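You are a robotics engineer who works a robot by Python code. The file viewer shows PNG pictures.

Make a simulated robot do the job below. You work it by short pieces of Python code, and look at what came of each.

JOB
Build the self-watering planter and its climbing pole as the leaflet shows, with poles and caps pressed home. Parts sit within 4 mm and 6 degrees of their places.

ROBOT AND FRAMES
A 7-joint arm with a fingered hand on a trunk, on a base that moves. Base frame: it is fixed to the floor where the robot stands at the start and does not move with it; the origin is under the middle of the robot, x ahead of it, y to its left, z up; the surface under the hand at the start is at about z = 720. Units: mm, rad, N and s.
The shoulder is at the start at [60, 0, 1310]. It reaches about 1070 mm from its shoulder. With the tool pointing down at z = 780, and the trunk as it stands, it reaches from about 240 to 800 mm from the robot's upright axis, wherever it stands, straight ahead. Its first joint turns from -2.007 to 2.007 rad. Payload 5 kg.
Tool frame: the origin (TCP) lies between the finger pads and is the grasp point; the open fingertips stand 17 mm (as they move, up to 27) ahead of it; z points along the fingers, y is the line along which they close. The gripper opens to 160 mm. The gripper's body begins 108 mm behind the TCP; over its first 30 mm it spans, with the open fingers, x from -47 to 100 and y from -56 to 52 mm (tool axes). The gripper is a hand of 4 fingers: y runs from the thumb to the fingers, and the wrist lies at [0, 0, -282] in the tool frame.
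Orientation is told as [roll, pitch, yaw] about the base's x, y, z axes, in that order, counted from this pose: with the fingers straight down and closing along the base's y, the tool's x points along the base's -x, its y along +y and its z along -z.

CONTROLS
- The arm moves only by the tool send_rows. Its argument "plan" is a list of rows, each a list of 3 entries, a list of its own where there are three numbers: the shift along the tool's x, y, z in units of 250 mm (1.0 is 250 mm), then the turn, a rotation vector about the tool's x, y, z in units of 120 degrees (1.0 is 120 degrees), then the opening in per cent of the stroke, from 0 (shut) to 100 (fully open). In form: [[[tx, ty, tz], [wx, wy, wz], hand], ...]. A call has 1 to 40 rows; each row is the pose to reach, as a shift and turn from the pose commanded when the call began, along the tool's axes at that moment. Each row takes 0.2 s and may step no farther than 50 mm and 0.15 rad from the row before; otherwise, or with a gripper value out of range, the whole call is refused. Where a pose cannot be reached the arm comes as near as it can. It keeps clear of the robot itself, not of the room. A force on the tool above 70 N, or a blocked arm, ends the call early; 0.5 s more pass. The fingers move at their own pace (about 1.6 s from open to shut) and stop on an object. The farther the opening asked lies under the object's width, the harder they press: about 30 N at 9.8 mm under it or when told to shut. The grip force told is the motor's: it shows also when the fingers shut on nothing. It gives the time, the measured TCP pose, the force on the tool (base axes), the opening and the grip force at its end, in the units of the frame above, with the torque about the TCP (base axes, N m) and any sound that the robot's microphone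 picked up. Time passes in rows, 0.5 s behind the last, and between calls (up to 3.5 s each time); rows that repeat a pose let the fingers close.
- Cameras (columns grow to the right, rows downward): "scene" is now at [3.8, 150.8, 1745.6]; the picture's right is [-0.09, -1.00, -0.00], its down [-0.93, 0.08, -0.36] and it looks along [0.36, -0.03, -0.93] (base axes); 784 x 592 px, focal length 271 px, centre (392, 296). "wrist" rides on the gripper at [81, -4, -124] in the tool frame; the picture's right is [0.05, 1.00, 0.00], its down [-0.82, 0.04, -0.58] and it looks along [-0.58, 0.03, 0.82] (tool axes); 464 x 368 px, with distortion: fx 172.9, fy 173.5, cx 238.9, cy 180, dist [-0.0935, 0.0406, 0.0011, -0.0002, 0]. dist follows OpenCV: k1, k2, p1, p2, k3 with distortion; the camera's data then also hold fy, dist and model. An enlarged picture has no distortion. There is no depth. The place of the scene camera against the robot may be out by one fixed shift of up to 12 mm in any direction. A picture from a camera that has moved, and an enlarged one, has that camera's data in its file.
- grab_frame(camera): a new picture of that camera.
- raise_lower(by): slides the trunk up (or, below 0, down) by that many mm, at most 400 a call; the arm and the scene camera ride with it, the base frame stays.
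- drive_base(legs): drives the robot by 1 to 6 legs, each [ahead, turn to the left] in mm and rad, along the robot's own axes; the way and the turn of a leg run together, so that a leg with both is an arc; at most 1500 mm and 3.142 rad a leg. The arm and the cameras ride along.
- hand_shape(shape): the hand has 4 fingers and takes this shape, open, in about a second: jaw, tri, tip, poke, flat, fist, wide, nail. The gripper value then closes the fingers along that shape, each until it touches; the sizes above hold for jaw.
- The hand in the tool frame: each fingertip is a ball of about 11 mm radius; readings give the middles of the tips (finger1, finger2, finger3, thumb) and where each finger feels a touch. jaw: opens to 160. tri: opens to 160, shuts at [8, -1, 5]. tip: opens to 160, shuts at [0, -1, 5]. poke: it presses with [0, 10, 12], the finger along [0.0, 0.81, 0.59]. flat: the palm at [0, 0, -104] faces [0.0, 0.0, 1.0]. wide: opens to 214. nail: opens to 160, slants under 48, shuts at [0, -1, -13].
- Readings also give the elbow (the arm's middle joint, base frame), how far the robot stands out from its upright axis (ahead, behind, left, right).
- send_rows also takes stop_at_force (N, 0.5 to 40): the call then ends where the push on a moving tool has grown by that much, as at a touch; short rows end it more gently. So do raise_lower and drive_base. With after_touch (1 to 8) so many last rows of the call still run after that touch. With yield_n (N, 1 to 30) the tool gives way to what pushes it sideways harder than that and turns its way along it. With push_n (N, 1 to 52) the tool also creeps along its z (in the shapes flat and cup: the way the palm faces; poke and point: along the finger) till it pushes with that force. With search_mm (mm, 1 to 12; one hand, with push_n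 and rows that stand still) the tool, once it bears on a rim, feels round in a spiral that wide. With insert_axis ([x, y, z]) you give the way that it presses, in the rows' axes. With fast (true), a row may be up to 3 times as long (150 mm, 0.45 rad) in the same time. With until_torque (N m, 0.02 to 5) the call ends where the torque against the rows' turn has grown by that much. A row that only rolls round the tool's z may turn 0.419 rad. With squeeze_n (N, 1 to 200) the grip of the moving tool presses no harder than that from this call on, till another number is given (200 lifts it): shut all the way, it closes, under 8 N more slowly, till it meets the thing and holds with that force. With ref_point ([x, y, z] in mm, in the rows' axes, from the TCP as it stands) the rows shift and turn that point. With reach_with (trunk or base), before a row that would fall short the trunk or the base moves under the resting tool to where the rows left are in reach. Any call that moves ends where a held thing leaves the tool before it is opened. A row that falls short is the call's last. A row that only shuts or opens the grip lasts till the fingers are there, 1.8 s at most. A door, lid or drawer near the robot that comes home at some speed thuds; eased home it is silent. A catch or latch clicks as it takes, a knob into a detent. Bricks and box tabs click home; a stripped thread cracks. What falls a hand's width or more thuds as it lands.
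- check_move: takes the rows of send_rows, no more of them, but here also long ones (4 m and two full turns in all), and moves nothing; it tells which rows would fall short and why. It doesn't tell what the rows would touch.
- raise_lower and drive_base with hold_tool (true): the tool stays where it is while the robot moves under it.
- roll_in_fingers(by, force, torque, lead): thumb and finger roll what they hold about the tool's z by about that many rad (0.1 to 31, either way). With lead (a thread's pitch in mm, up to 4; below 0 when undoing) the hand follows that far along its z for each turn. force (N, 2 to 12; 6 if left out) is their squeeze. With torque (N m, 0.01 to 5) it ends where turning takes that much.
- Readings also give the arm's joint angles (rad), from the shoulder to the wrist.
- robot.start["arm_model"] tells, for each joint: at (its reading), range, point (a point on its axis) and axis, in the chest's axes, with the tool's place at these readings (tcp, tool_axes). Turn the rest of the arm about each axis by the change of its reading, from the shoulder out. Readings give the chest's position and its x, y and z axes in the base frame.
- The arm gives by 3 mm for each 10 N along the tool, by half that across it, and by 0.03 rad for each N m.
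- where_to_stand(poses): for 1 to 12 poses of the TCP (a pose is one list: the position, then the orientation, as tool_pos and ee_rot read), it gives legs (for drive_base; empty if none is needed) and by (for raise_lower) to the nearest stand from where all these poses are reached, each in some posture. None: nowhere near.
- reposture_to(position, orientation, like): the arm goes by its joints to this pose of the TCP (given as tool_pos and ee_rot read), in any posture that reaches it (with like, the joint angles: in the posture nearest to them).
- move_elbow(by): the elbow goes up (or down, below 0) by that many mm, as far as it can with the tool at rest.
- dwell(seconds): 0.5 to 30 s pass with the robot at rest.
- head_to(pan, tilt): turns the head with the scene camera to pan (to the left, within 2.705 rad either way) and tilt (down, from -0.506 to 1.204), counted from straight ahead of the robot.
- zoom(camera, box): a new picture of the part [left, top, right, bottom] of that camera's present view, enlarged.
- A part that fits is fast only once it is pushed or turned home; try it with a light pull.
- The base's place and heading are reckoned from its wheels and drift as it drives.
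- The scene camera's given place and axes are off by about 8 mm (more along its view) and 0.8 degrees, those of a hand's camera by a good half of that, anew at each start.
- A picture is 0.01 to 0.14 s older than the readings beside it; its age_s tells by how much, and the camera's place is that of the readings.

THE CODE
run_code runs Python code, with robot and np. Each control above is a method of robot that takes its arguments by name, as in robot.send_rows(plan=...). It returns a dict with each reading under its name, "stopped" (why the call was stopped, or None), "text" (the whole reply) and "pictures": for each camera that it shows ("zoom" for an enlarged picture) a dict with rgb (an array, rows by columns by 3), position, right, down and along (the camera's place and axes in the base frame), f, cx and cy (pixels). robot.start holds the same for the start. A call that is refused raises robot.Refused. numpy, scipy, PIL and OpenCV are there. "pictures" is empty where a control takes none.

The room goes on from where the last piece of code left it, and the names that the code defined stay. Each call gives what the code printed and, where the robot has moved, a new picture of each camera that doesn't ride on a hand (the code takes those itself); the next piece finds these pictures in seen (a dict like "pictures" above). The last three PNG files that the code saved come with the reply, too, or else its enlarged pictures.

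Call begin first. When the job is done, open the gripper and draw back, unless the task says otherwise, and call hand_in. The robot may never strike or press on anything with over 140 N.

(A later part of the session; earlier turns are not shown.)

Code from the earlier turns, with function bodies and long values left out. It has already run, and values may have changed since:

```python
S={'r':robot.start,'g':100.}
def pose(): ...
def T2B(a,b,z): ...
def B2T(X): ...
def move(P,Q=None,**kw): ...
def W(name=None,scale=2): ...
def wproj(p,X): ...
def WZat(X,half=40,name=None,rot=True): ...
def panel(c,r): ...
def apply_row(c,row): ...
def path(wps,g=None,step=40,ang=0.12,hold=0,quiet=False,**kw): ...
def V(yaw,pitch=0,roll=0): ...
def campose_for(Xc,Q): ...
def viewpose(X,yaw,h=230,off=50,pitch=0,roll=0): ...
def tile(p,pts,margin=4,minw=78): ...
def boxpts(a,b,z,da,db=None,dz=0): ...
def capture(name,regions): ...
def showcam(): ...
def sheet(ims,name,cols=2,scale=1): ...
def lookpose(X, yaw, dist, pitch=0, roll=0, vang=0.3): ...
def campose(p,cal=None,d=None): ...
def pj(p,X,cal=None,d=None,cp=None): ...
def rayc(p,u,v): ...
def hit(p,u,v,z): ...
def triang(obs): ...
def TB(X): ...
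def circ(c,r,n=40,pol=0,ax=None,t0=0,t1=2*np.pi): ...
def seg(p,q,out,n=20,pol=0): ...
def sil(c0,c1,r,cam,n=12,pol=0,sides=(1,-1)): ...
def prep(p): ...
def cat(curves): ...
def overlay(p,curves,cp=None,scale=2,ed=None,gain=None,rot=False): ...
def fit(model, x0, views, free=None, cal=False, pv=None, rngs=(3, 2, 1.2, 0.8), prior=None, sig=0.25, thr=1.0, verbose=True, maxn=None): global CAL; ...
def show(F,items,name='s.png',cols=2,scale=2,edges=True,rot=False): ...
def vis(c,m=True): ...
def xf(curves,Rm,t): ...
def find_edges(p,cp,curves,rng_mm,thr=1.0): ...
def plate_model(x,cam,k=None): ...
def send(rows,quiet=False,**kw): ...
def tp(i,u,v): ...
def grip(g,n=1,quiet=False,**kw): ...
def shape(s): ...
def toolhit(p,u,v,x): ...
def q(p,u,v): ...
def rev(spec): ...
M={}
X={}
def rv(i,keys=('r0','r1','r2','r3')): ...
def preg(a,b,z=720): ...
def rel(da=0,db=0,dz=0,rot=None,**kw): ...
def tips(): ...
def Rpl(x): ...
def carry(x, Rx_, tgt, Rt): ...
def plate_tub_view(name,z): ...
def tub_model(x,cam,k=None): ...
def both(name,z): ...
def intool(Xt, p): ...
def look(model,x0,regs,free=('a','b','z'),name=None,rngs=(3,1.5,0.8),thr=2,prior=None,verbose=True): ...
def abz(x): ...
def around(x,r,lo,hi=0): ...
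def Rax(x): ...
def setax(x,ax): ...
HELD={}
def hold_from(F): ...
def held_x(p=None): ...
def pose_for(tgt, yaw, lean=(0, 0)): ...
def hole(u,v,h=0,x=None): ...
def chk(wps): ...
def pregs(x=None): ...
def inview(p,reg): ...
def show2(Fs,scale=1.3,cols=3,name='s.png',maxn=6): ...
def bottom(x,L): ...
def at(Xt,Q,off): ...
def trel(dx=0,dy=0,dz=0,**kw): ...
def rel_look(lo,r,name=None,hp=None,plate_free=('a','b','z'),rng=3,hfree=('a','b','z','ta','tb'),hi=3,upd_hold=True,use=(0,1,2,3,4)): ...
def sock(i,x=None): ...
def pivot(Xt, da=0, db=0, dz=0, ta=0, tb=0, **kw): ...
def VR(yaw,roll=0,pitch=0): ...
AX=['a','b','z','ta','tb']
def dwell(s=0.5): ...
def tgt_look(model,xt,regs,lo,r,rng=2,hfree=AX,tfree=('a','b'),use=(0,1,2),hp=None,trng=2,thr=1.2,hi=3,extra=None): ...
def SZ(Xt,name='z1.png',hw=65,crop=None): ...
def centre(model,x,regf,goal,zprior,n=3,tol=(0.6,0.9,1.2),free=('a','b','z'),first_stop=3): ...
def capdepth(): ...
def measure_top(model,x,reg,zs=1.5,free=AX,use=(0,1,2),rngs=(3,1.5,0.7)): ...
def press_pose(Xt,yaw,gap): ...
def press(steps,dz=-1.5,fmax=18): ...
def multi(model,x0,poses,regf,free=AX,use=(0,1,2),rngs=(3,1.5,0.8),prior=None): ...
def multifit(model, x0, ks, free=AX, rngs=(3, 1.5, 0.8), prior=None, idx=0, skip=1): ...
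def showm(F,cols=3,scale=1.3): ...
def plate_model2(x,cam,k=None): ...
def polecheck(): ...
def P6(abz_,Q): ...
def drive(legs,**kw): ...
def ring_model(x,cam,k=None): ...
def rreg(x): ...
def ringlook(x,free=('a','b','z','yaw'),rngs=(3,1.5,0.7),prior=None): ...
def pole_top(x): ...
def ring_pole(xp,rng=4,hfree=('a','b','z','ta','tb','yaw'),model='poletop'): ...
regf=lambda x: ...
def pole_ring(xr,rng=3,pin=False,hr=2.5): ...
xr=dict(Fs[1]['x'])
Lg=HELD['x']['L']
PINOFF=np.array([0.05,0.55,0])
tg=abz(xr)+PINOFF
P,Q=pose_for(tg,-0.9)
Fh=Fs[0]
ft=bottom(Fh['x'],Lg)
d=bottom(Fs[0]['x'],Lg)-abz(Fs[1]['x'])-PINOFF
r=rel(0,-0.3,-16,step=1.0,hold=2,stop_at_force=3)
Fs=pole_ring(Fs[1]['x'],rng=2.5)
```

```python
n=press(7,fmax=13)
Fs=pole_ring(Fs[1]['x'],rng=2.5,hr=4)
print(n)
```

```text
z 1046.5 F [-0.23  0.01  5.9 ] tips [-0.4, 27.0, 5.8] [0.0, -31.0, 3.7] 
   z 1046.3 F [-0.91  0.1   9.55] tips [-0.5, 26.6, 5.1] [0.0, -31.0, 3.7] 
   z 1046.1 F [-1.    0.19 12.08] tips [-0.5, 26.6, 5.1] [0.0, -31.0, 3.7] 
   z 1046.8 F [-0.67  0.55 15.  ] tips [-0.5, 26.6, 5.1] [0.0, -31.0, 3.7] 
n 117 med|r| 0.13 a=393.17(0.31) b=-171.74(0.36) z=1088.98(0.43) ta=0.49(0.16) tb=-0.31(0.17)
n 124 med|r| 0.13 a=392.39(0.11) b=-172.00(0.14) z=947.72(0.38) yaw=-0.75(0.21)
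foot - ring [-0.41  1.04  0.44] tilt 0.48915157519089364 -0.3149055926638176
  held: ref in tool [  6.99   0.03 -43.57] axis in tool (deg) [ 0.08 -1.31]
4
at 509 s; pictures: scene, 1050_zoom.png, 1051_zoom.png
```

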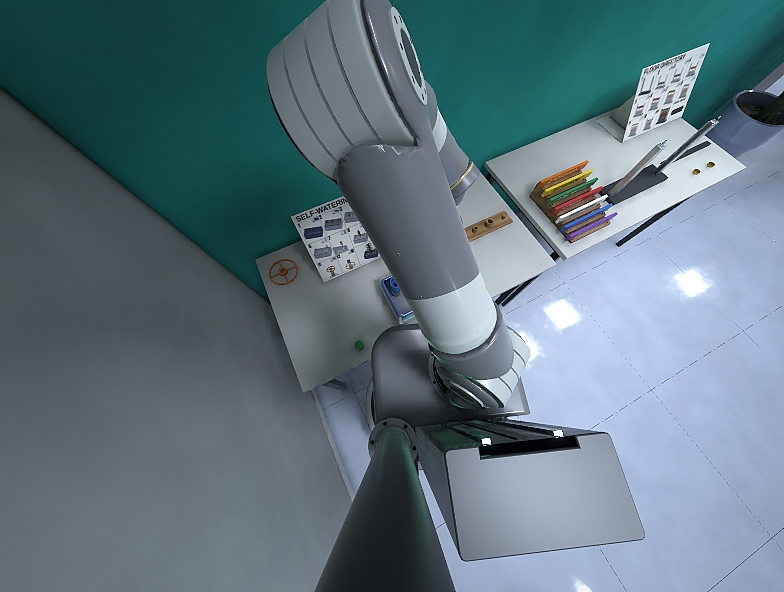

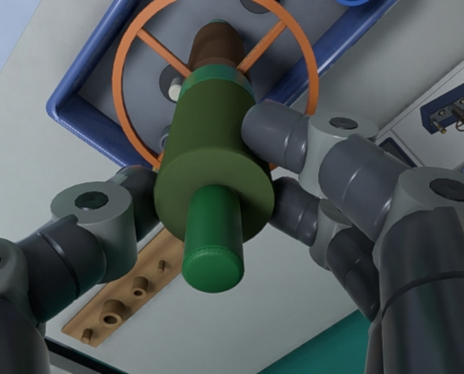

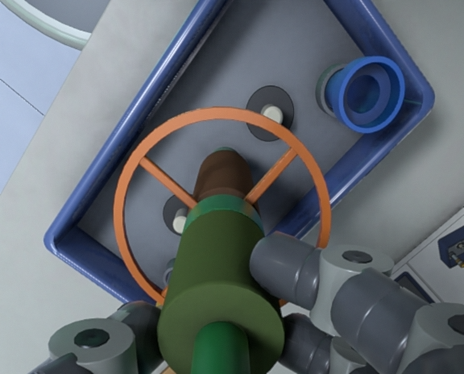

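```python
r=rel(dz=6.0,step=1.5,hold=3); print(r.get('mean force'))
r=grip(30,4); r=grip(44,3)
r=rel(dz=85,step=10,hold=1,stop_at_force=3)
xg=dict(Fs[0]['x']); xg['ta']=xg['tb']=0
F=look(M['pole2'],xg,[regf(xg)],free=AX,rngs=(3,1.5,0.7),prior=dict(z=(1088.3,1)))
Fr=look(ring_model,Fs[1]['x'],[around(Fs[1]['x'],63,14,2)],free=('a','b','z','yaw'),thr=2.5)
show2([F,Fr],cols=2,scale=1.6)
```

```text
t 510.7 abz [ 397.37 -176.27 1047.3 ] rot [0.02, 0.009, -0.521] err [-1.34 -0.65  0.3 ] [-0.87  0.5   2.01] F [-0.5   0.63  1.4 ] M [-0.01  0.01 -0.04] w 31.8 ff 13.4 stop None
[0.22, -0.19, 0.92]
t 512.5 abz [ 397.29 -175.91 1047.  ] rot [0.021, 0.009, -0.521] err [-0.74  0.03 -0.15] [ 0.43 -0.25  1.  ] F [-0.17 -0.15 -0.7 ] M [-0.04  0.01 -0.04] w 47.8 ff 0.0 stop None
t 513.7 abz [ 397.29 -175.91 1046.9 ] rot [0.02, 0.009, -0.521] err [-0.5   0.02 -0.2 ] [-0.58  0.33  0.67] F [-0.13 -0.06  0.1 ] M [ 0.02  0.02 -0.01] w 69.0 ff 0.0 stop None
t 517.5 abz [ 398.33 -176.   1131.3 ] rot [0.021, 0.009, -0.523] err [ 0.67 -0.08 -0.75] [ 0.43 -0.25 -1.5 ] F [-0.24  0.74  0.3 ] M [-0.03  0.02 -0.01] w 69.0 ff 0.1 stop None
n 120 med|r| 0.17 a=393.25(0.26) b=-172.00(0.32) z=1089.06(0.72) ta=0.35(0.14) tb=-0.33(0.15)
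n 151 med|r| 0.15 a=392.66(0.11) b=-172.26(0.13) z=948.49(0.42) yaw=-0.89(0.22)
at 518 s; pictures: scene, s.png
```

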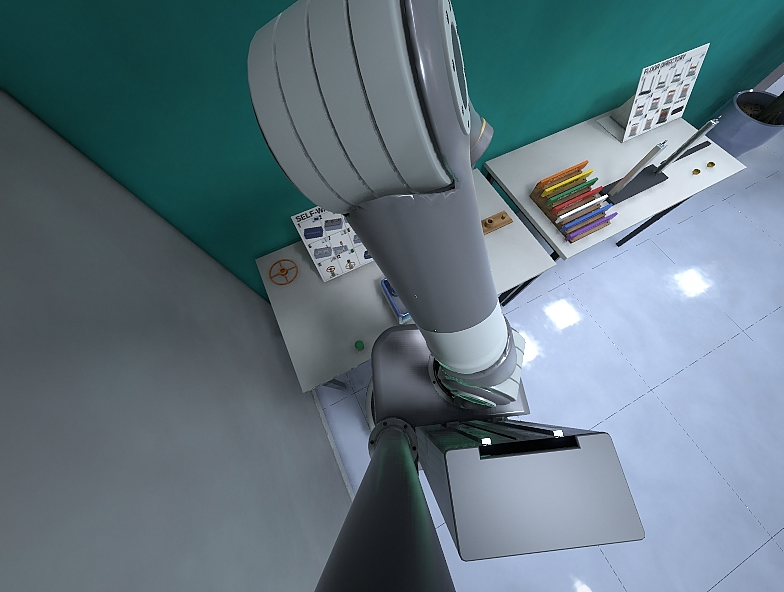

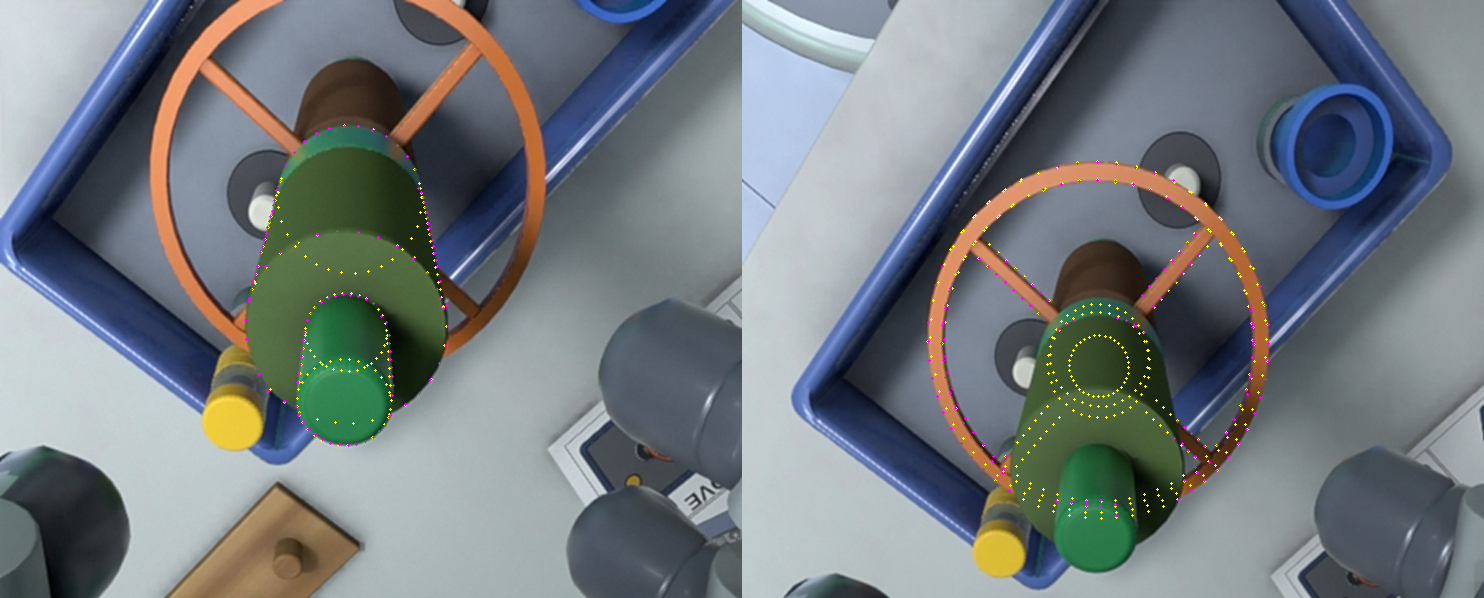

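```python
X['green_set']=dict(F['x'])
r=rel(dz=25,step=25)
shape('tip'); r=grip(31,2)
drive([[110,0]])
Qg=VR(np.pi/4,0.035)
wps=[(T2B(560,-60,1140),VR(-0.3,0.035)),(T2B(640,200,1110),VR(0.35,0.035)),(T2B(690,320,1000),Qg),(T2B(715,320,860),Qg)]
c=chk(wps+[(T2B(728,320,740),Qg)])
print(S['r']['joint angles'])
```

```text
t 518.2 abz [ 397.5  -175.13 1155.4 ] rot [0.021, 0.009, -0.521] err [-0.3   0.81 -1.5 ] [ 0.35 -0.2   0.8 ] F [-0.43  0.28  0.1 ] M [-0.02  0.03  0.01] w 69.1 ff 0.0 stop None
t 522.2 abz [ 397.11 -175.3  1155.9 ] rot [0.021, 0.009, -0.521] err [-0.63  0.48 -0.7 ] [ 0.28 -0.16  0.64] F [-0.54 -0.    0.7 ] M [0. 0. 0.] w 50.0 ff 0.0 stop None
drive [108.9, -0.1, -0.004] abz [ 503.18 -220.04 1155.4 ] None []
every row is in reach
fingertips at the last pose, as now bent (base frame): [[430.0, 589.0, 760.0], [524.0, 582.0, 736.0], [453.0, 644.0, 760.0], [590.0, 553.0, 736.0]]
[-1.227, 0.41, -1.436, 2.286, -2.299, -1.035, 1.785]
at 523 s; pictures: scene
```

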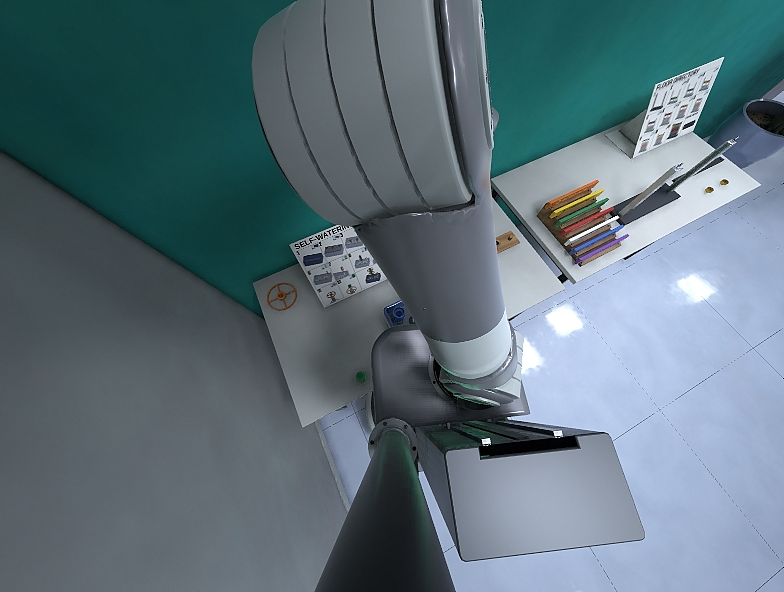

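```python
r=path(wps[:2],step=30,ang=0.09); print(r['joint angles'],B2T(r['elbow']))
r=path(wps[2:3],step=25,ang=0.09,hold=1); print(r['joint angles'],B2T(r['elbow']))
W('w1.png');
```

```text
t 527.2 abz [ 636.83  202.75 1111.  ] rot [0.031, 0.0, 0.728] err [-3.17  2.75  1.  ] [-2.98 -2.66 -2.  ] F [-1.   -0.35 -0.2 ] M [ 0.01 -0.03  0.  ] w 50.3 ff 0.0 stop None
[-1.497, 0.691, -0.829, 1.773, -2.185, -1.134, 1.541] [ 301.02  163.51 1592.  ]
t 529.2 abz [ 688.14  319.87 1000.5 ] rot [0.033, 0.003, 1.168] err [-1.86 -0.13  0.5 ] [-3.54 -0.66  2.6 ] F [-0.3 -0.2  0.1] M [ 0.02 -0.01 -0.01] w 50.3 ff 0.1 stop None
[-1.374, 1.037, -0.621, 1.349, -2.138, -1.155, 1.306] [ 371.06  216.73 1481.  ]
at 529 s; pictures: scene, w1.png
```

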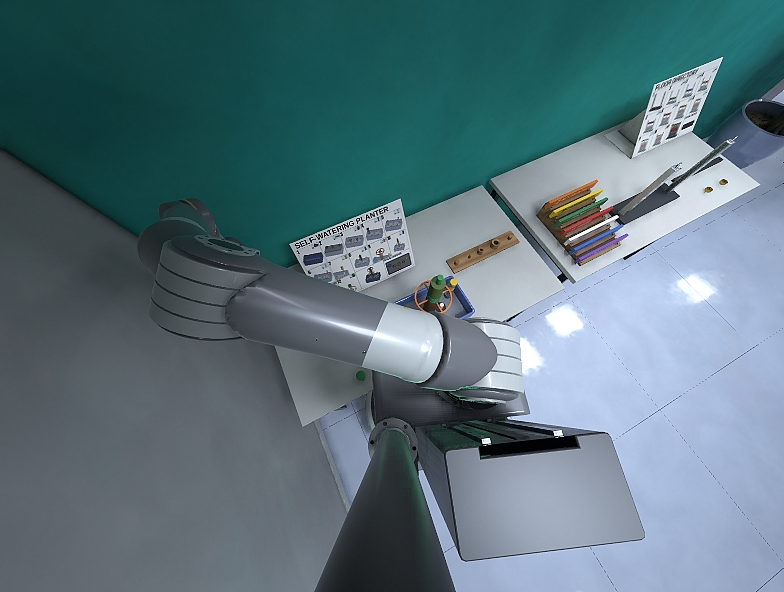

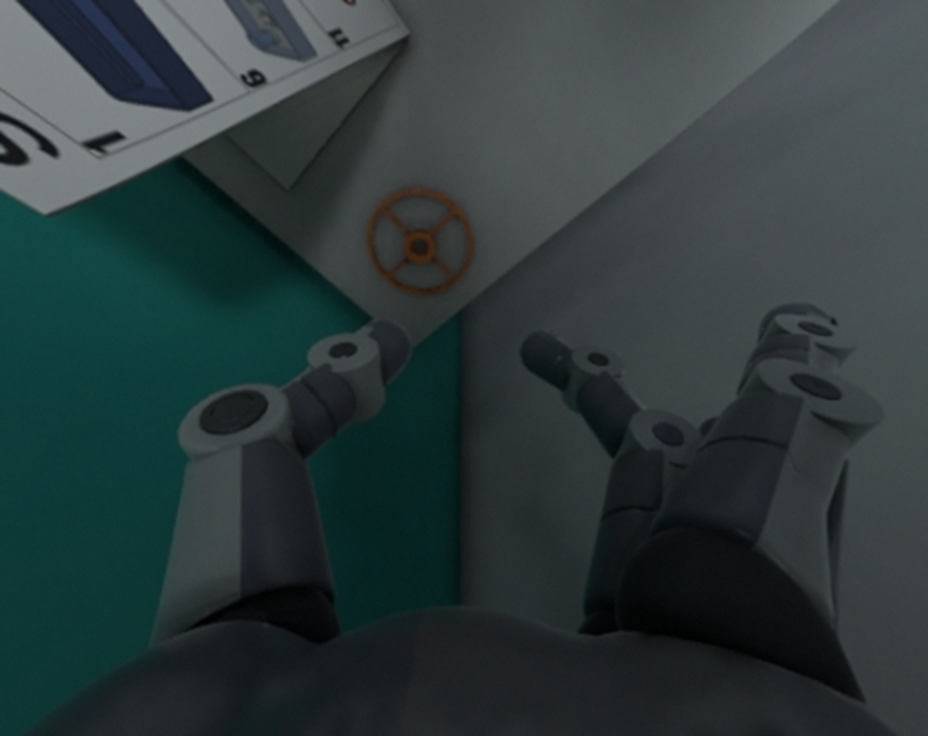

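```python
p=W()
h=hit(p,420/2,247/2,734); print(h)
am=robot.start['arm_model']; print(am if len(str(am))<2500 else str(am)[:2500])
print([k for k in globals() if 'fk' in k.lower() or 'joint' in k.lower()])
for uv in [(410/2,36/2),(45/2,213/2)]: print(hit(p,uv[0],uv[1],720.4),hit(p,uv[0],uv[1],975))
```

```text
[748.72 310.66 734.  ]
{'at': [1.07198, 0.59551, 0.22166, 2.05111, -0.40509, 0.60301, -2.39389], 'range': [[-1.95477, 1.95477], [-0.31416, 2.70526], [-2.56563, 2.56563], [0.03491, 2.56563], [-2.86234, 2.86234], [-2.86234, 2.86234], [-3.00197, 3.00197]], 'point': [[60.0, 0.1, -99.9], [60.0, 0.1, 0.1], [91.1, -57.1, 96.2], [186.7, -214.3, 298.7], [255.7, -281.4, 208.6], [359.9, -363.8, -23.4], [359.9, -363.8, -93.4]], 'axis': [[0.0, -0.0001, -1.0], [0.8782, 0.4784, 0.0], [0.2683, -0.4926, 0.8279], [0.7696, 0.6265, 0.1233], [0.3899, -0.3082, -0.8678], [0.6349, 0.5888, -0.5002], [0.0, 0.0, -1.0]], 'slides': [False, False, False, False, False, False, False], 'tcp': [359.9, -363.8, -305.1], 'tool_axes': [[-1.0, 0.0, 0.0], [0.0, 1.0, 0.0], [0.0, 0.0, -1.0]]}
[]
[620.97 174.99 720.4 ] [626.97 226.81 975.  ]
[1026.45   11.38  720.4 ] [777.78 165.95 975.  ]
at 529 s; pictures: none, as the robot has not moved
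```

```python
import cv2
from PIL import Image
z=robot.zoom(camera='scene',box=[110,170,270,290])['pictures']['zoom']
P,Q=pose(); Wr=P+Q@[0,0,-282]
def pjs(z,Xs):
    d=np.atleast_2d(Xs)-np.array(z['position']); w=d@np.array(z['along'])
    return np.c_[z['cx']+z['f']*(d@np.array(z['right']))/w, z['cy']+z['f']*(d@np.array(z['down']))/w]
im=np.ascontiguousarray(z['rgb']).copy()
for R_,col in [(0.5,(255,0,0)),(60,(255,255,0)),(100,(0,255,255))]:
    th=np.linspace(0,2*np.pi,60); pts=pjs(z,Wr+np.array([T2B(R_*np.cos(t),R_*np.sin(t),0) for t in th]))
    for u,v in pts: cv2.circle(im,(int(u),int(v)),1,col,-1)
pts=pjs(z,Wr+np.array([T2B(t,0,0) for t in range(0,190,10)]))
for u,v in pts: cv2.circle(im,(int(u),int(v)),2,(255,0,255),-1)
Image.fromarray(im).save('z.png')
# wall corner line in wrist picture
print([hit(p,462/2,310/2,zz) for zz in (0,400,720)])
print([hit(p,u/2,v/2,720.4) for u,v in [(415,345),(300,255),(200,170),(600,190)]])
```

```text
[array([1025.32,  670.11,    0.  ]), array([885.04, 523.5 , 400.  ]), array([772.82, 406.22, 720.  ])]
[array([857.32, 401.26, 720.4 ]), array([864.47, 221.02, 720.4 ]), array([862.79,  97.92, 720.4 ]), array([559.54, 400.06, 720.4 ])]
at 529 s; pictures: z.png
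```

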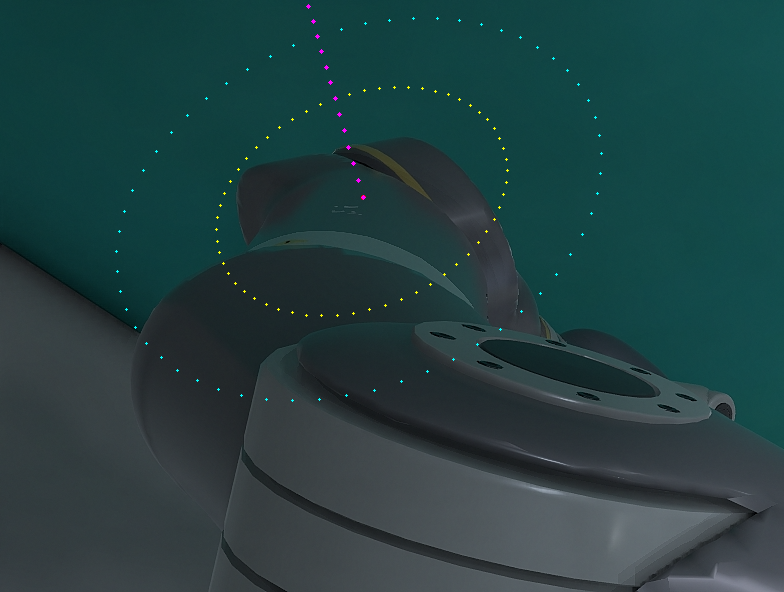

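```python
r=move(T2B(735,311,850),Qg,step=15,hold=2,stop_at_force=4)
print(r['joint angles'],B2T(r['elbow']))
xr1=dict(X['ring']); xr1.update(a=748.7,b=310.7,z=734.0,yaw=0.0,ta=0,tb=0)
F=ringlook(xr1,rngs=(8,4,2,1,0.7),prior=dict(z=(734,1.5)))
show2([F],cols=2,scale=1.6)
```

```text
t 536.0 abz [734.62 311.43 849.8 ] rot [0.037, 0.003, 1.166] err [-0.38  0.43 -0.2 ] [-1.97  3.02  0.6 ] F [-0.15  0.17 -0.5 ] M [-0.   -0.01 -0.01] w 50.3 ff 0.1 stop None
[-1.234, 1.377, -0.567, 1.049, -2.079, -1.077, 1.264] [ 426.4   208.62 1355.2 ]
n 421 med|r| 0.11 a=749.08(0.09) b=309.95(0.09) z=732.48(0.24) yaw=0.53(0.12)
  in tool [ -9.22 -16.28 116.72]
at 536 s; pictures: scene, s.png
```

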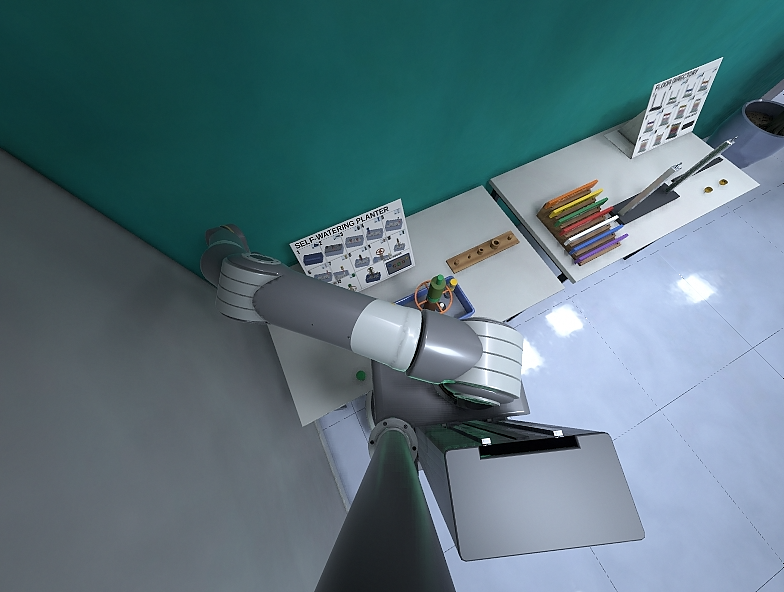

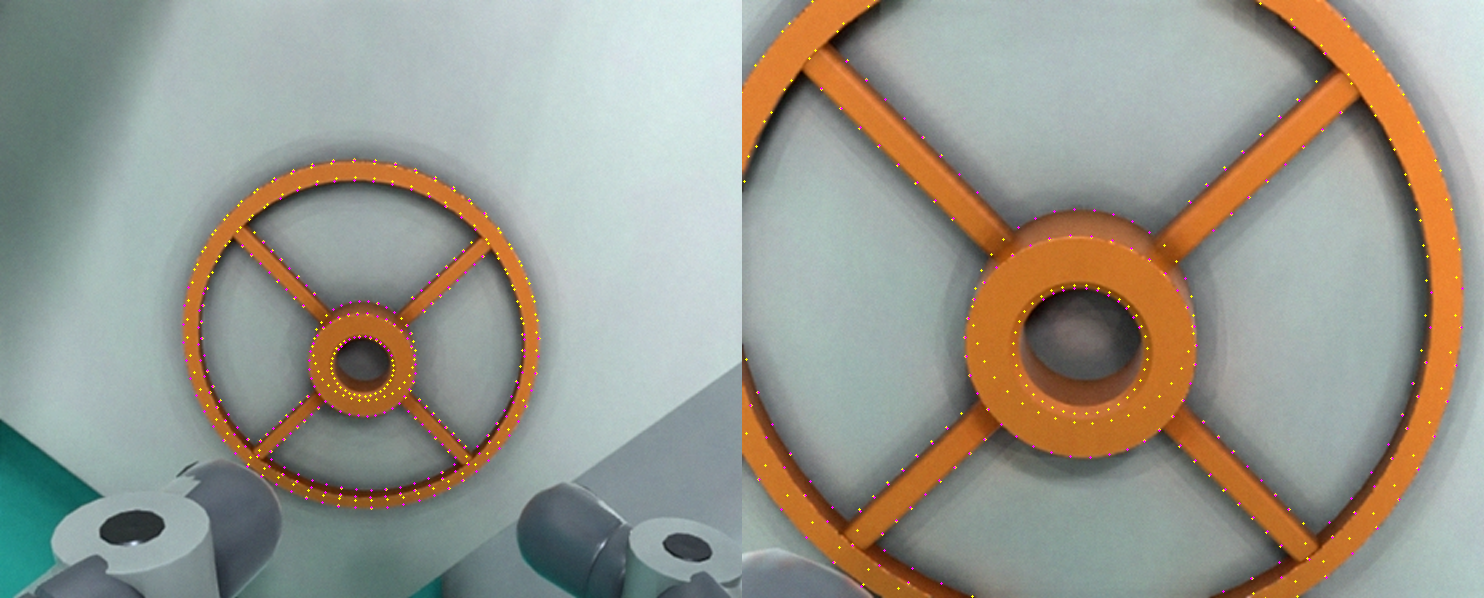

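```python
xr1=dict(F['x']); Qg=VR(np.pi/4+np.radians(xr1['yaw']),0.035)
gl=np.array([0.5,-0.8,7.0])
Pg,_=at(abz(xr1),Qg,gl)
c=chk([(Pg+[0,0,30],Qg),(Pg+[0,0,-6],Qg)])
if 'every row is in reach' in c['text']:
    r=move(Pg+[0,0,32],Qg,step=10,hold=2,stop_at_force=3); print(r['joint angles'],B2T(r['elbow']))
    F=ringlook(xr1,rngs=(4,2,1,0.7))
    it=intool(abz(F['x']),F['p']); Qm=pose()[1]
    # offset that would remain when going straight down
    dn=Qm.T@np.array([0,0,-1.]); rem=it-dn*(it[2]-gl[2])/dn[2]-gl; print('remaining',rem)
    show2([F],cols=2,scale=1.6)
```

```text
every row is in reach
fingertips at the last pose, as now bent (base frame): [[455.0, 588.0, 753.0], [549.0, 581.0, 729.0], [478.0, 643.0, 754.0], [615.0, 553.0, 729.0]]
t 539.8 abz [749.77 311.09 772.7 ] rot [0.036, -0.004, 1.177] err [0.74 0.39 1.2 ] [ 4.08 -0.62  2.4 ] F [0.  0.  0.1] M [ 0.    0.03 -0.04] w 50.3 ff 0.0 stop None
[-1.164, 1.58, -0.562, 0.812, -2.063, -1.073, 1.302] [ 449.49  193.37 1274.7 ]
n 331 med|r| 0.10 a=749.64(0.10) b=309.23(0.10) z=732.53(0.22) yaw=0.40(0.11)
  in tool [ 1.26 -2.81 39.64]
remaining [ 0.63 -0.83  0.  ]
at 540 s; pictures: scene, s.png
```

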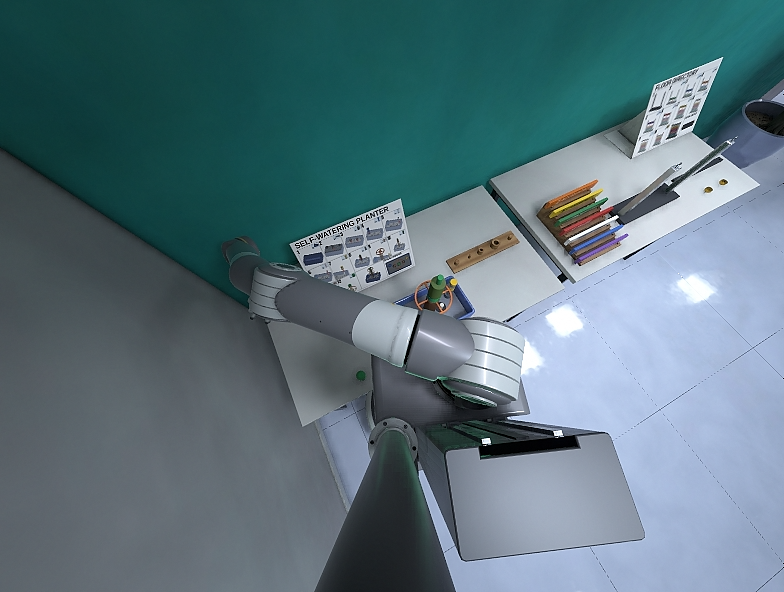

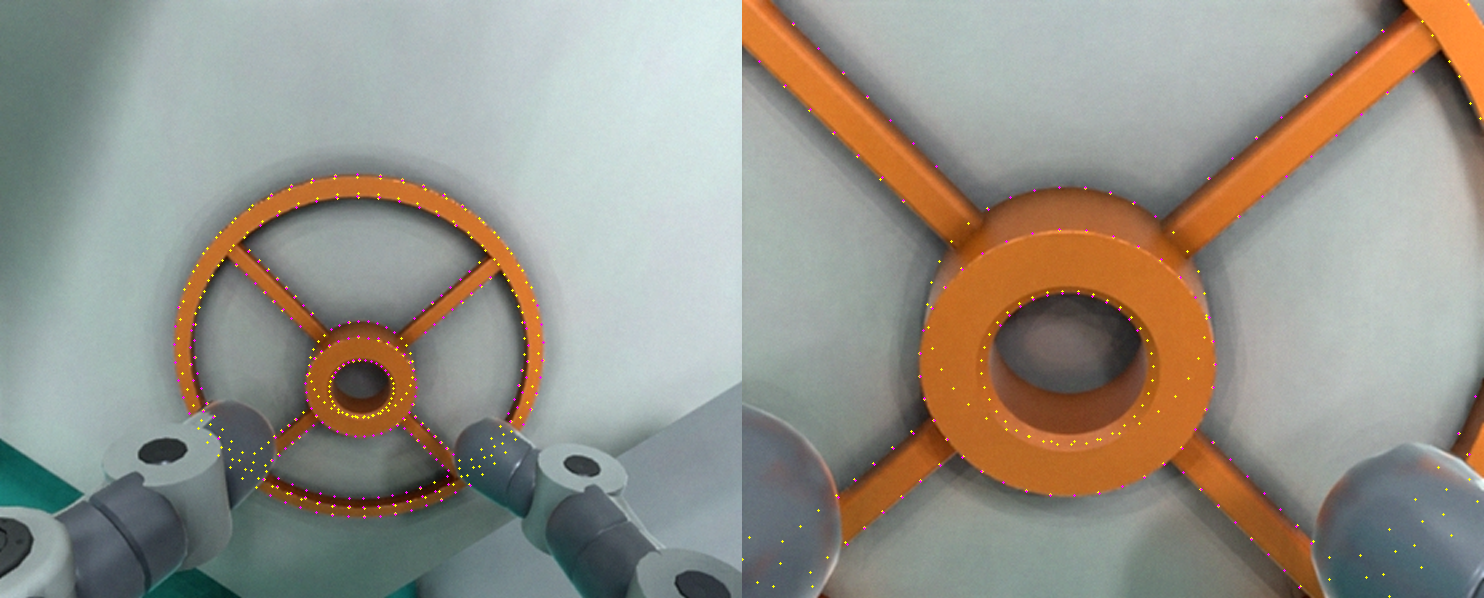

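```python
P,Q=S['cmd']
r=move(P+Q@[0.5,-0.6,0]+[0,0,-24],Q,step=4,hold=2,stop_at_force=2.5)
F=ringlook(F['x'],rngs=(3,1.5,0.7))
it=intool(abz(F['x']),F['p']); Qm=pose()[1]; dn=Qm.T@np.array([0,0,-1.]); rem=it-dn*(it[2]-gl[2])/dn[2]-gl; print('remaining',rem)
P,Q=S['cmd']
r=move(P+Q@(rem*0.7)+[0,0,-(it[2]-gl[2])-2.0],Q,step=1,hold=2,stop_at_force=2)
F=ringlook(F['x'],rngs=(3,1.5,0.7)); print([l for l in r['text'].split('\n') if 'touch' in l])
show2([F],cols=2,scale=1.6)
```

```text
t 541.8 abz [749.25 311.4  749.3 ] rot [0.036, -0.006, 1.177] err [-0.    1.4   1.58] [ 5.11 -1.26  1.92] F [-0.19 -0.46 -0.3 ] M [-0.01  0.    0.  ] w 50.3 ff 0.0 stop None
n 343 med|r| 0.11 a=749.09(0.10) b=310.78(0.11) z=733.54(0.20) yaw=0.44(0.10)
  in tool [ 1.07 -1.21 14.97]
remaining [ 0.52 -0.13  0.  ]
t 544.6 abz [749.44 311.86 740.6 ] rot [0.036, -0.004, 1.175] err [0.38 1.91 2.54] [ 2.24 -0.24 -0.46] F [-0.22  1.06  1.7 ] M [-0.09 -0.05  0.03] w 48.9 ff 0.2 stop stopped in row 11: the force on the tool changed by as much as was asked; the commanded pose now lies on the row's line, as far along as the tool got
   >> stopped in row 11: the force on the tool changed by as much as was asked; the commanded pose now lies on the row's line, as far along as the tool got
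n 341 med|r| 0.10 a=750.38(0.10) b=309.94(0.11) z=734.16(0.20) yaw=0.47(0.10)
  in tool [ 1.35 -1.09  7.08]
['touch: [-, -, -, [3.9, -42.2, 19.0]]']
at 545 s; pictures: scene, s.png
```

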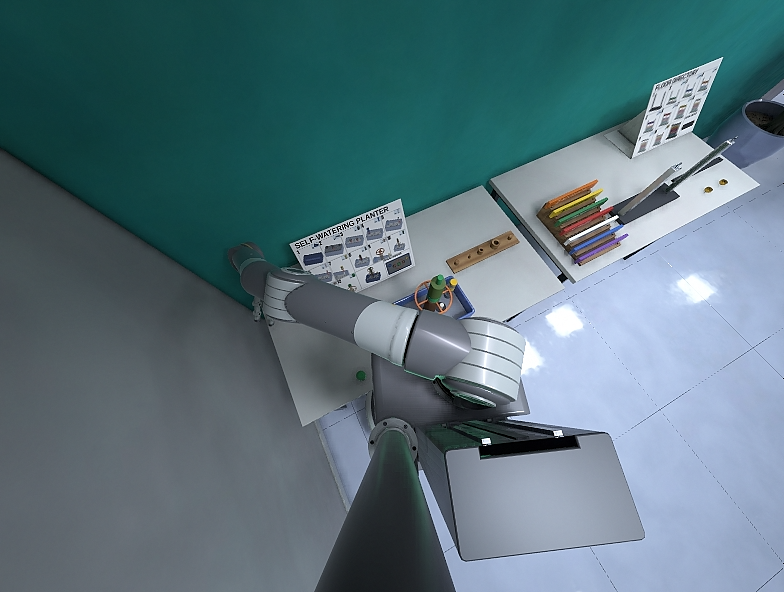

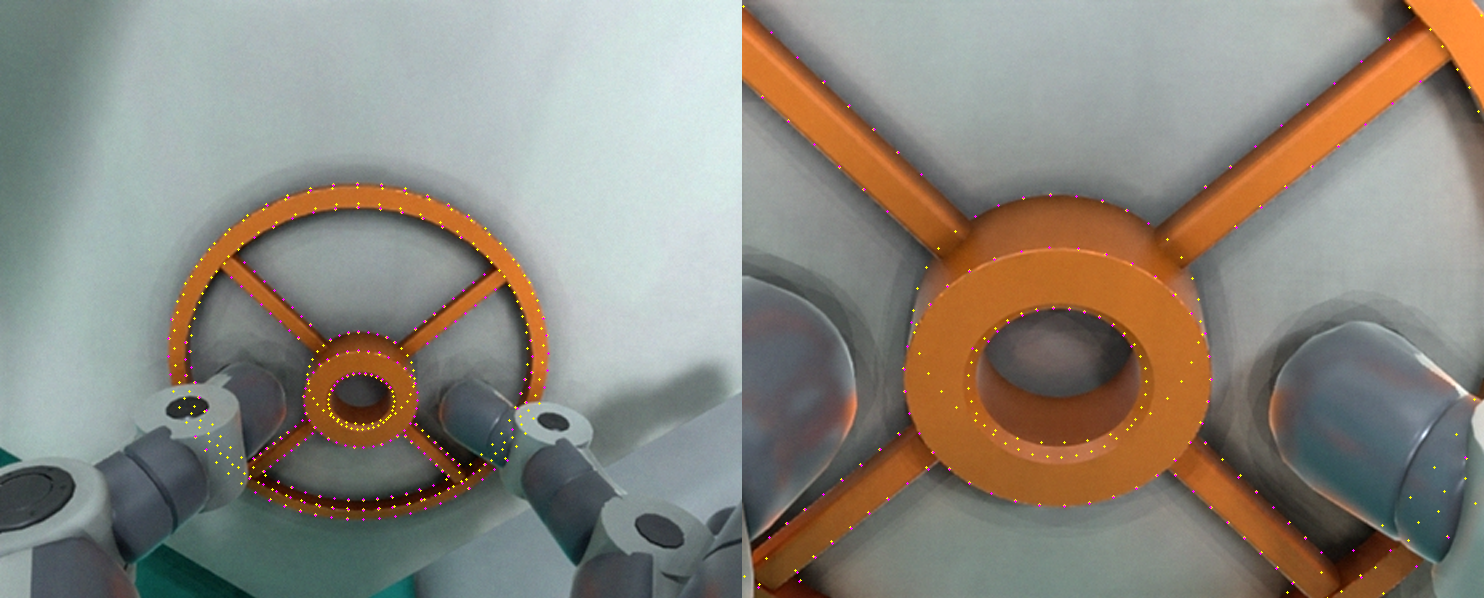

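```python
r=grip(0,12,squeeze_n=7); print(r['fingertips'],[l for l in r['text'].split('\n') if 'touch' in l])
r=rel(dz=18,step=2,hold=2,stop_at_force=5)
x_=dict(F['x']); x_['z']+=16
F=ringlook(x_,free=('a','b','z','yaw','ta','tb'),rngs=(4,2,1,0.7)); hold_from(F)
print([l for l in r['text'].split('\n') if 'touch' in l])
show2([F],cols=2,scale=1.6)
```

```text
t 547.9 abz [749.4  311.77 740.4 ] rot [0.036, -0.003, 1.175] err [-0.04 -0.09 -0.2 ] [-0.92  0.39 -0.  ] F [-0.06 -0.41  1.3 ] M [-0.04 -0.04  0.04] w 29.8 ff 7.2 stop None
[[29.7, 94.5, 4.3], [0.2, 25.8, 5.8], [-29.7, 95.1, 3.1], [-0.2, -28.8, 4.0]] ['touch: [-, [0.3, 18.6, 7.3], -, [1.3, -20.0, 8.5]]']
t 550.3 abz [749.4  310.69 757.8 ] rot [0.036, -0.006, 1.177] err [-0.02 -1.12 -0.7 ] [ 2.31 -0.96  2.  ] F [-0.26  0.43 -0.2 ] M [-0.01 -0.05  0.  ] w 29.5 ff 6.9 stop None
n 295 med|r| 0.09 a=747.45(0.12) b=309.46(0.12) z=749.72(0.23) yaw=0.53(0.13) ta=-0.12(0.24) tb=-0.10(0.23)
  in tool [1.25 0.25 6.86]
  held: ref in tool [1.25 0.25 6.86] axis in tool (deg) [ 0.05 -2.15]
['touch: [-, [-0.2, 17.9, 6.7], -, [0.5, -17.0, 4.4]]']
at 550 s; pictures: scene, s.png
```

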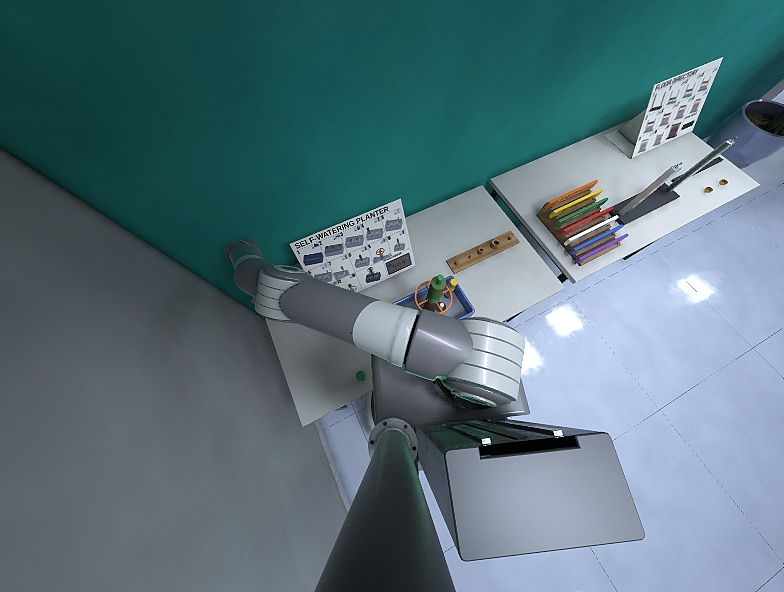

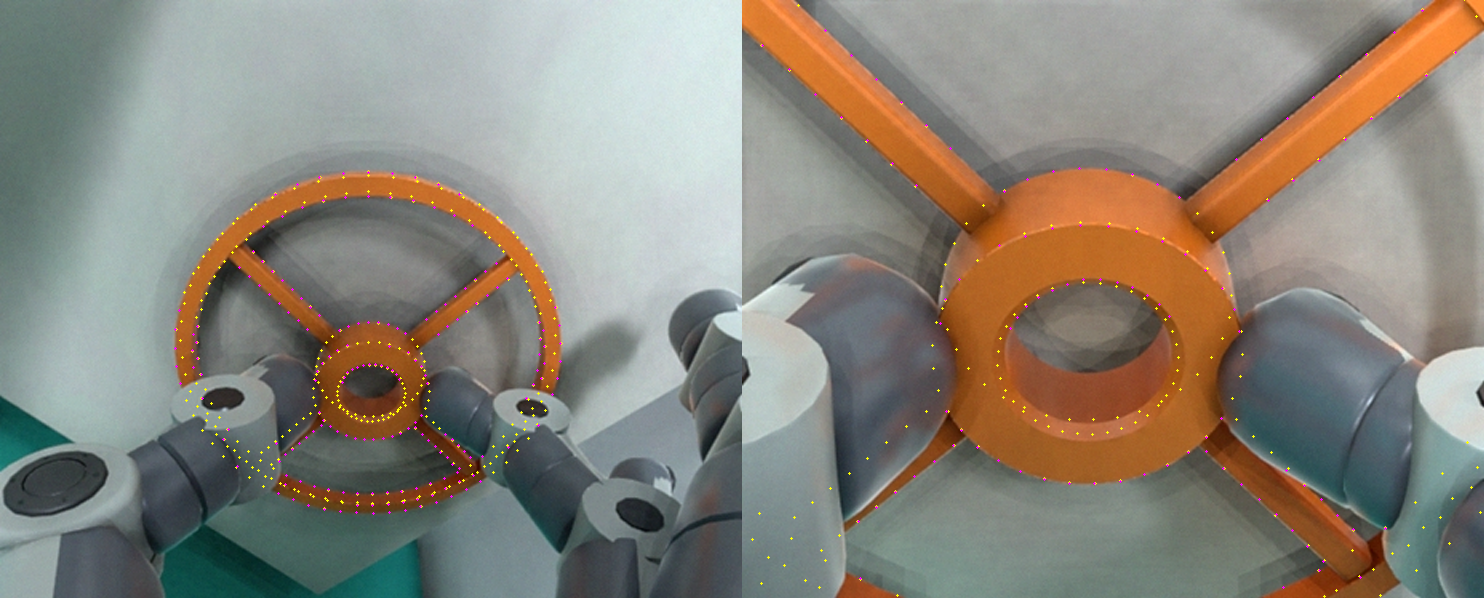

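```python
YW=-0.794
wps=[(T2B(735,311,850),Qg),(T2B(690,320,1000),Qg)]
r=path(wps,step=18,ang=0.06)
wps=[(T2B(640,200,1120),VR(0.35,0.035)),(T2B(565,-60,1142),VR(-0.3,0.035))]
c=chk(wps+[(T2B(502,-215,1142),VR(YW,0.035))])
if 'every row is in reach' in c['text']:
    r=path(wps,step=20,ang=0.06)
    r=move(T2B(502,-215,1142),VR(YW,0.035),step=15,ang=0.05,hold=1); print(r['joint angles'],B2T(r['elbow']))
    HELD['x']['yaw']=-0.63
    p=W(); xh=held_x(p)
    F=ringlook(xh,free=('a','b','z','yaw','ta','tb'),rngs=(3,2,1,0.7)); hold_from(F)
    show2([F],cols=2,scale=1.6)
```

```text
t 553.8 abz [689.9  318.63 999.5 ] rot [0.032, 0.0, 1.176] err [-0.1  -1.37 -0.5 ] [-1.16 -2.77  1.4 ] F [ 0.74  0.78 -0.3 ] M [-0.01  0.    0.  ] w 29.5 ff 7.1 stop None
every row is in reach
fingertips at the last pose, as now bent (base frame): [[557.0, 84.0, 1141.0], [557.0, 10.0, 1136.0], [612.0, 61.0, 1141.0], [536.0, -39.0, 1136.0]]
t 558.8 abz [ 566.23  -61.62 1140.8 ] rot [0.035, -0.001, 0.076] err [ 1.23 -1.62 -1.2 ] [ 0.08 -1.   -4.  ] F [ 0.15 -0.71 -0.4 ] M [-0.01  0.   -0.01] w 29.5 ff 7.3 stop None
t 561.5 abz [ 501.62 -214.78 1140.6 ] rot [0.037, 0.005, -0.41] err [-0.38  0.22 -1.4 ] [3.83 3.78 3.99] F [-0.82  0.11  0.3 ] M [ 0.01 -0.02  0.02] w 29.2 ff 7.3 stop None
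[-1.183, 0.452, -1.4, 2.306, -2.218, -1.011, 1.59] [ 307.89   30.8  1653.6 ]
n 304 med|r| 0.09 a=501.34(0.12) b=-214.31(0.12) z=1134.63(0.24) yaw=-0.53(0.13) ta=0.29(0.23) tb=-0.10(0.23)
  in tool [1.07 0.17 6.77]
  held: ref in tool [1.07 0.17 6.77] axis in tool (deg) [-0.   -2.28]
at 562 s; pictures: scene, s.png
```

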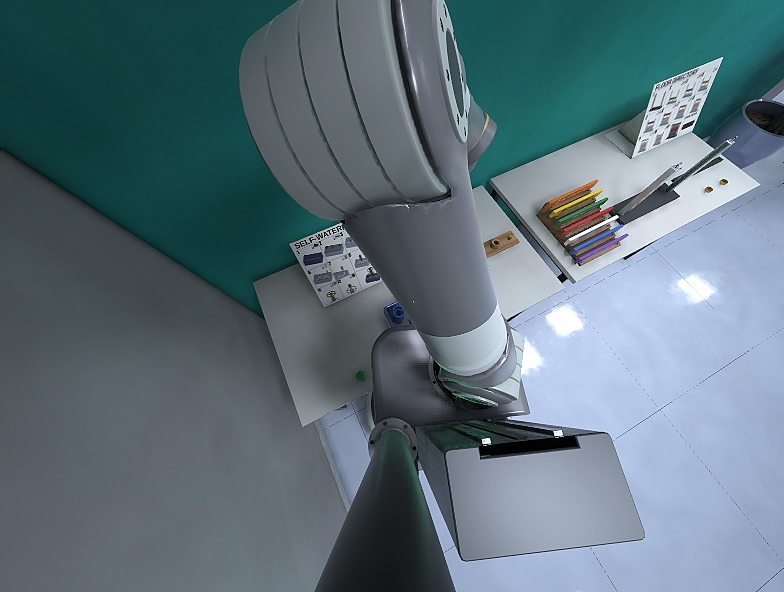

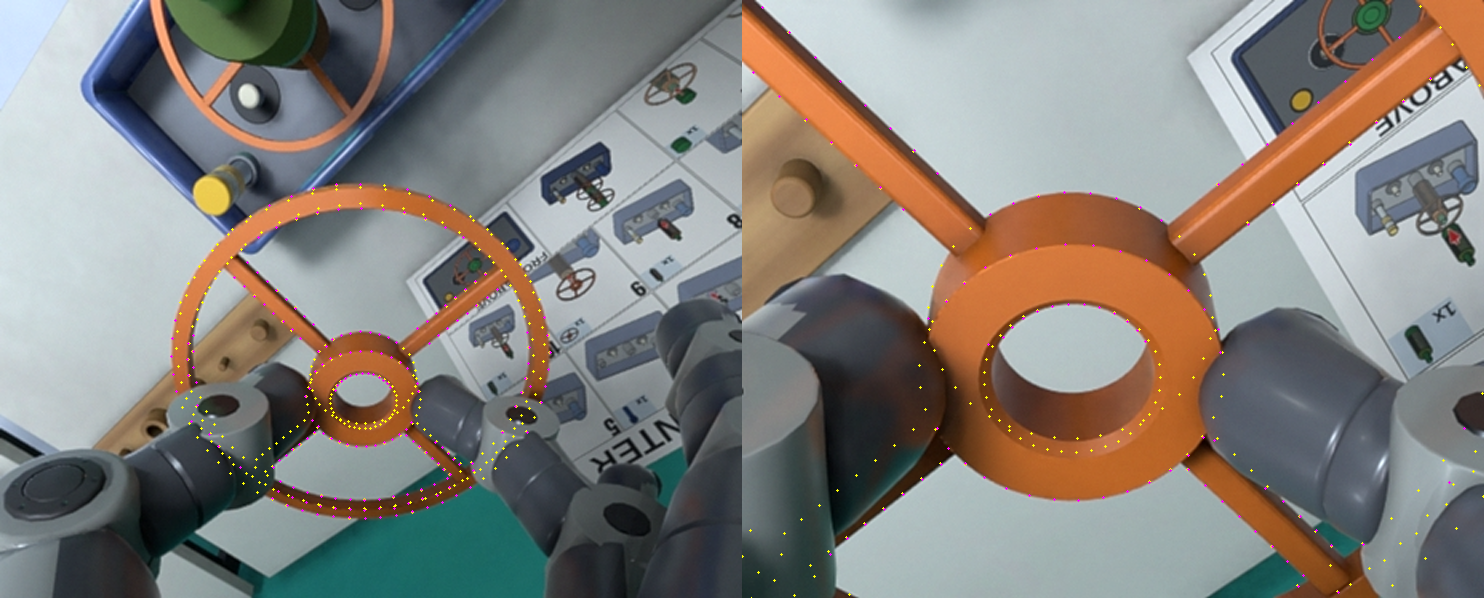

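```python
drive([[-110,0]])
xp=dict(X['green_set']); xp['ta']=xp['tb']=0; xp['z']=1088.6
Fh,Ft=ring_pole(xp,rng=7)
show2([Fh,Ft],cols=3,scale=1.3)
```

```text
drive [-1.8, 1.2, -0.003] abz [ 399.48 -174.2  1141.5 ] None []
n 319 med|r| 0.09 a=398.73(0.12) b=-173.91(0.11) z=1134.97(0.22) ta=0.35(0.22) tb=0.11(0.23) yaw=-0.44(0.13)
n 92 med|r| 0.28 a=391.22(0.19) b=-172.82(0.20) z=1088.95(0.61)
ring - pole [ 7.51 -1.09 46.02]
at 563 s; pictures: scene, s.png
```

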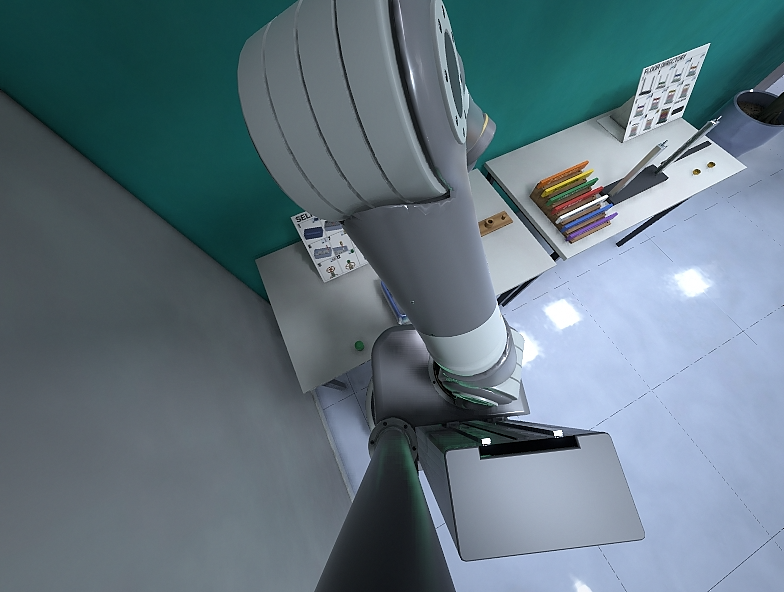

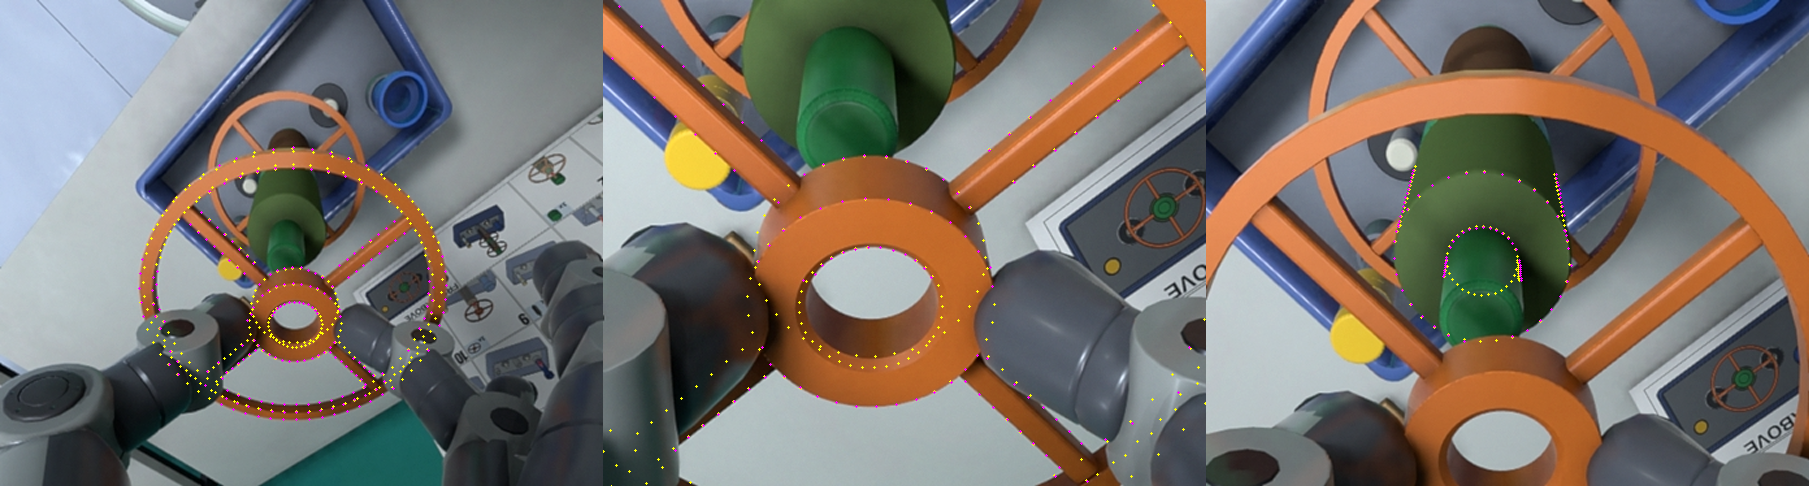

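```python
hold_from(Fh)
d=abz(Fh['x'])-abz(Ft['x'])
r=rel(-d[0],-d[1],-10,step=5,hold=1)
r=rel(0,0,-17,step=5,hold=2,stop_at_force=2.5)
Fh,Ft=ring_pole(Ft['x'],rng=3)
show2([Fh,Ft],cols=3,scale=1.3)
```

```text
held: ref in tool [1.03 0.15 6.8 ] axis in tool (deg) [ 0.05 -2.2 ]
t 564.2 abz [ 392.7  -172.57 1131.5 ] rot [0.034, 0.003, -0.411] err [0.74 0.54 0.  ] [-0.4  -0.92  2.  ] F [ 0.56 -0.22 -0.5 ] M [ 0.    0.   -0.03] w 29.2 ff 7.6 stop None
t 565.5 abz [ 392.59 -172.31 1113.3 ] rot [0.033, 0.004, -0.409] err [ 0.26  0.53 -1.2 ] [-0.72  0.86  3.  ] F [-0.72  0.07 -0.3 ] M [-0.03  0.01 -0.02] w 29.2 ff 6.7 stop None
n 313 med|r| 0.11 a=392.30(0.13) b=-172.80(0.12) z=1106.02(0.23) ta=0.32(0.23) tb=0.06(0.23) yaw=-0.51(0.14)
n 76 med|r| 0.23 a=392.04(0.22) b=-172.23(0.23) z=1089.37(0.63)
ring - pole [ 0.26 -0.57 16.65]
at 566 s; pictures: scene, s.png
```

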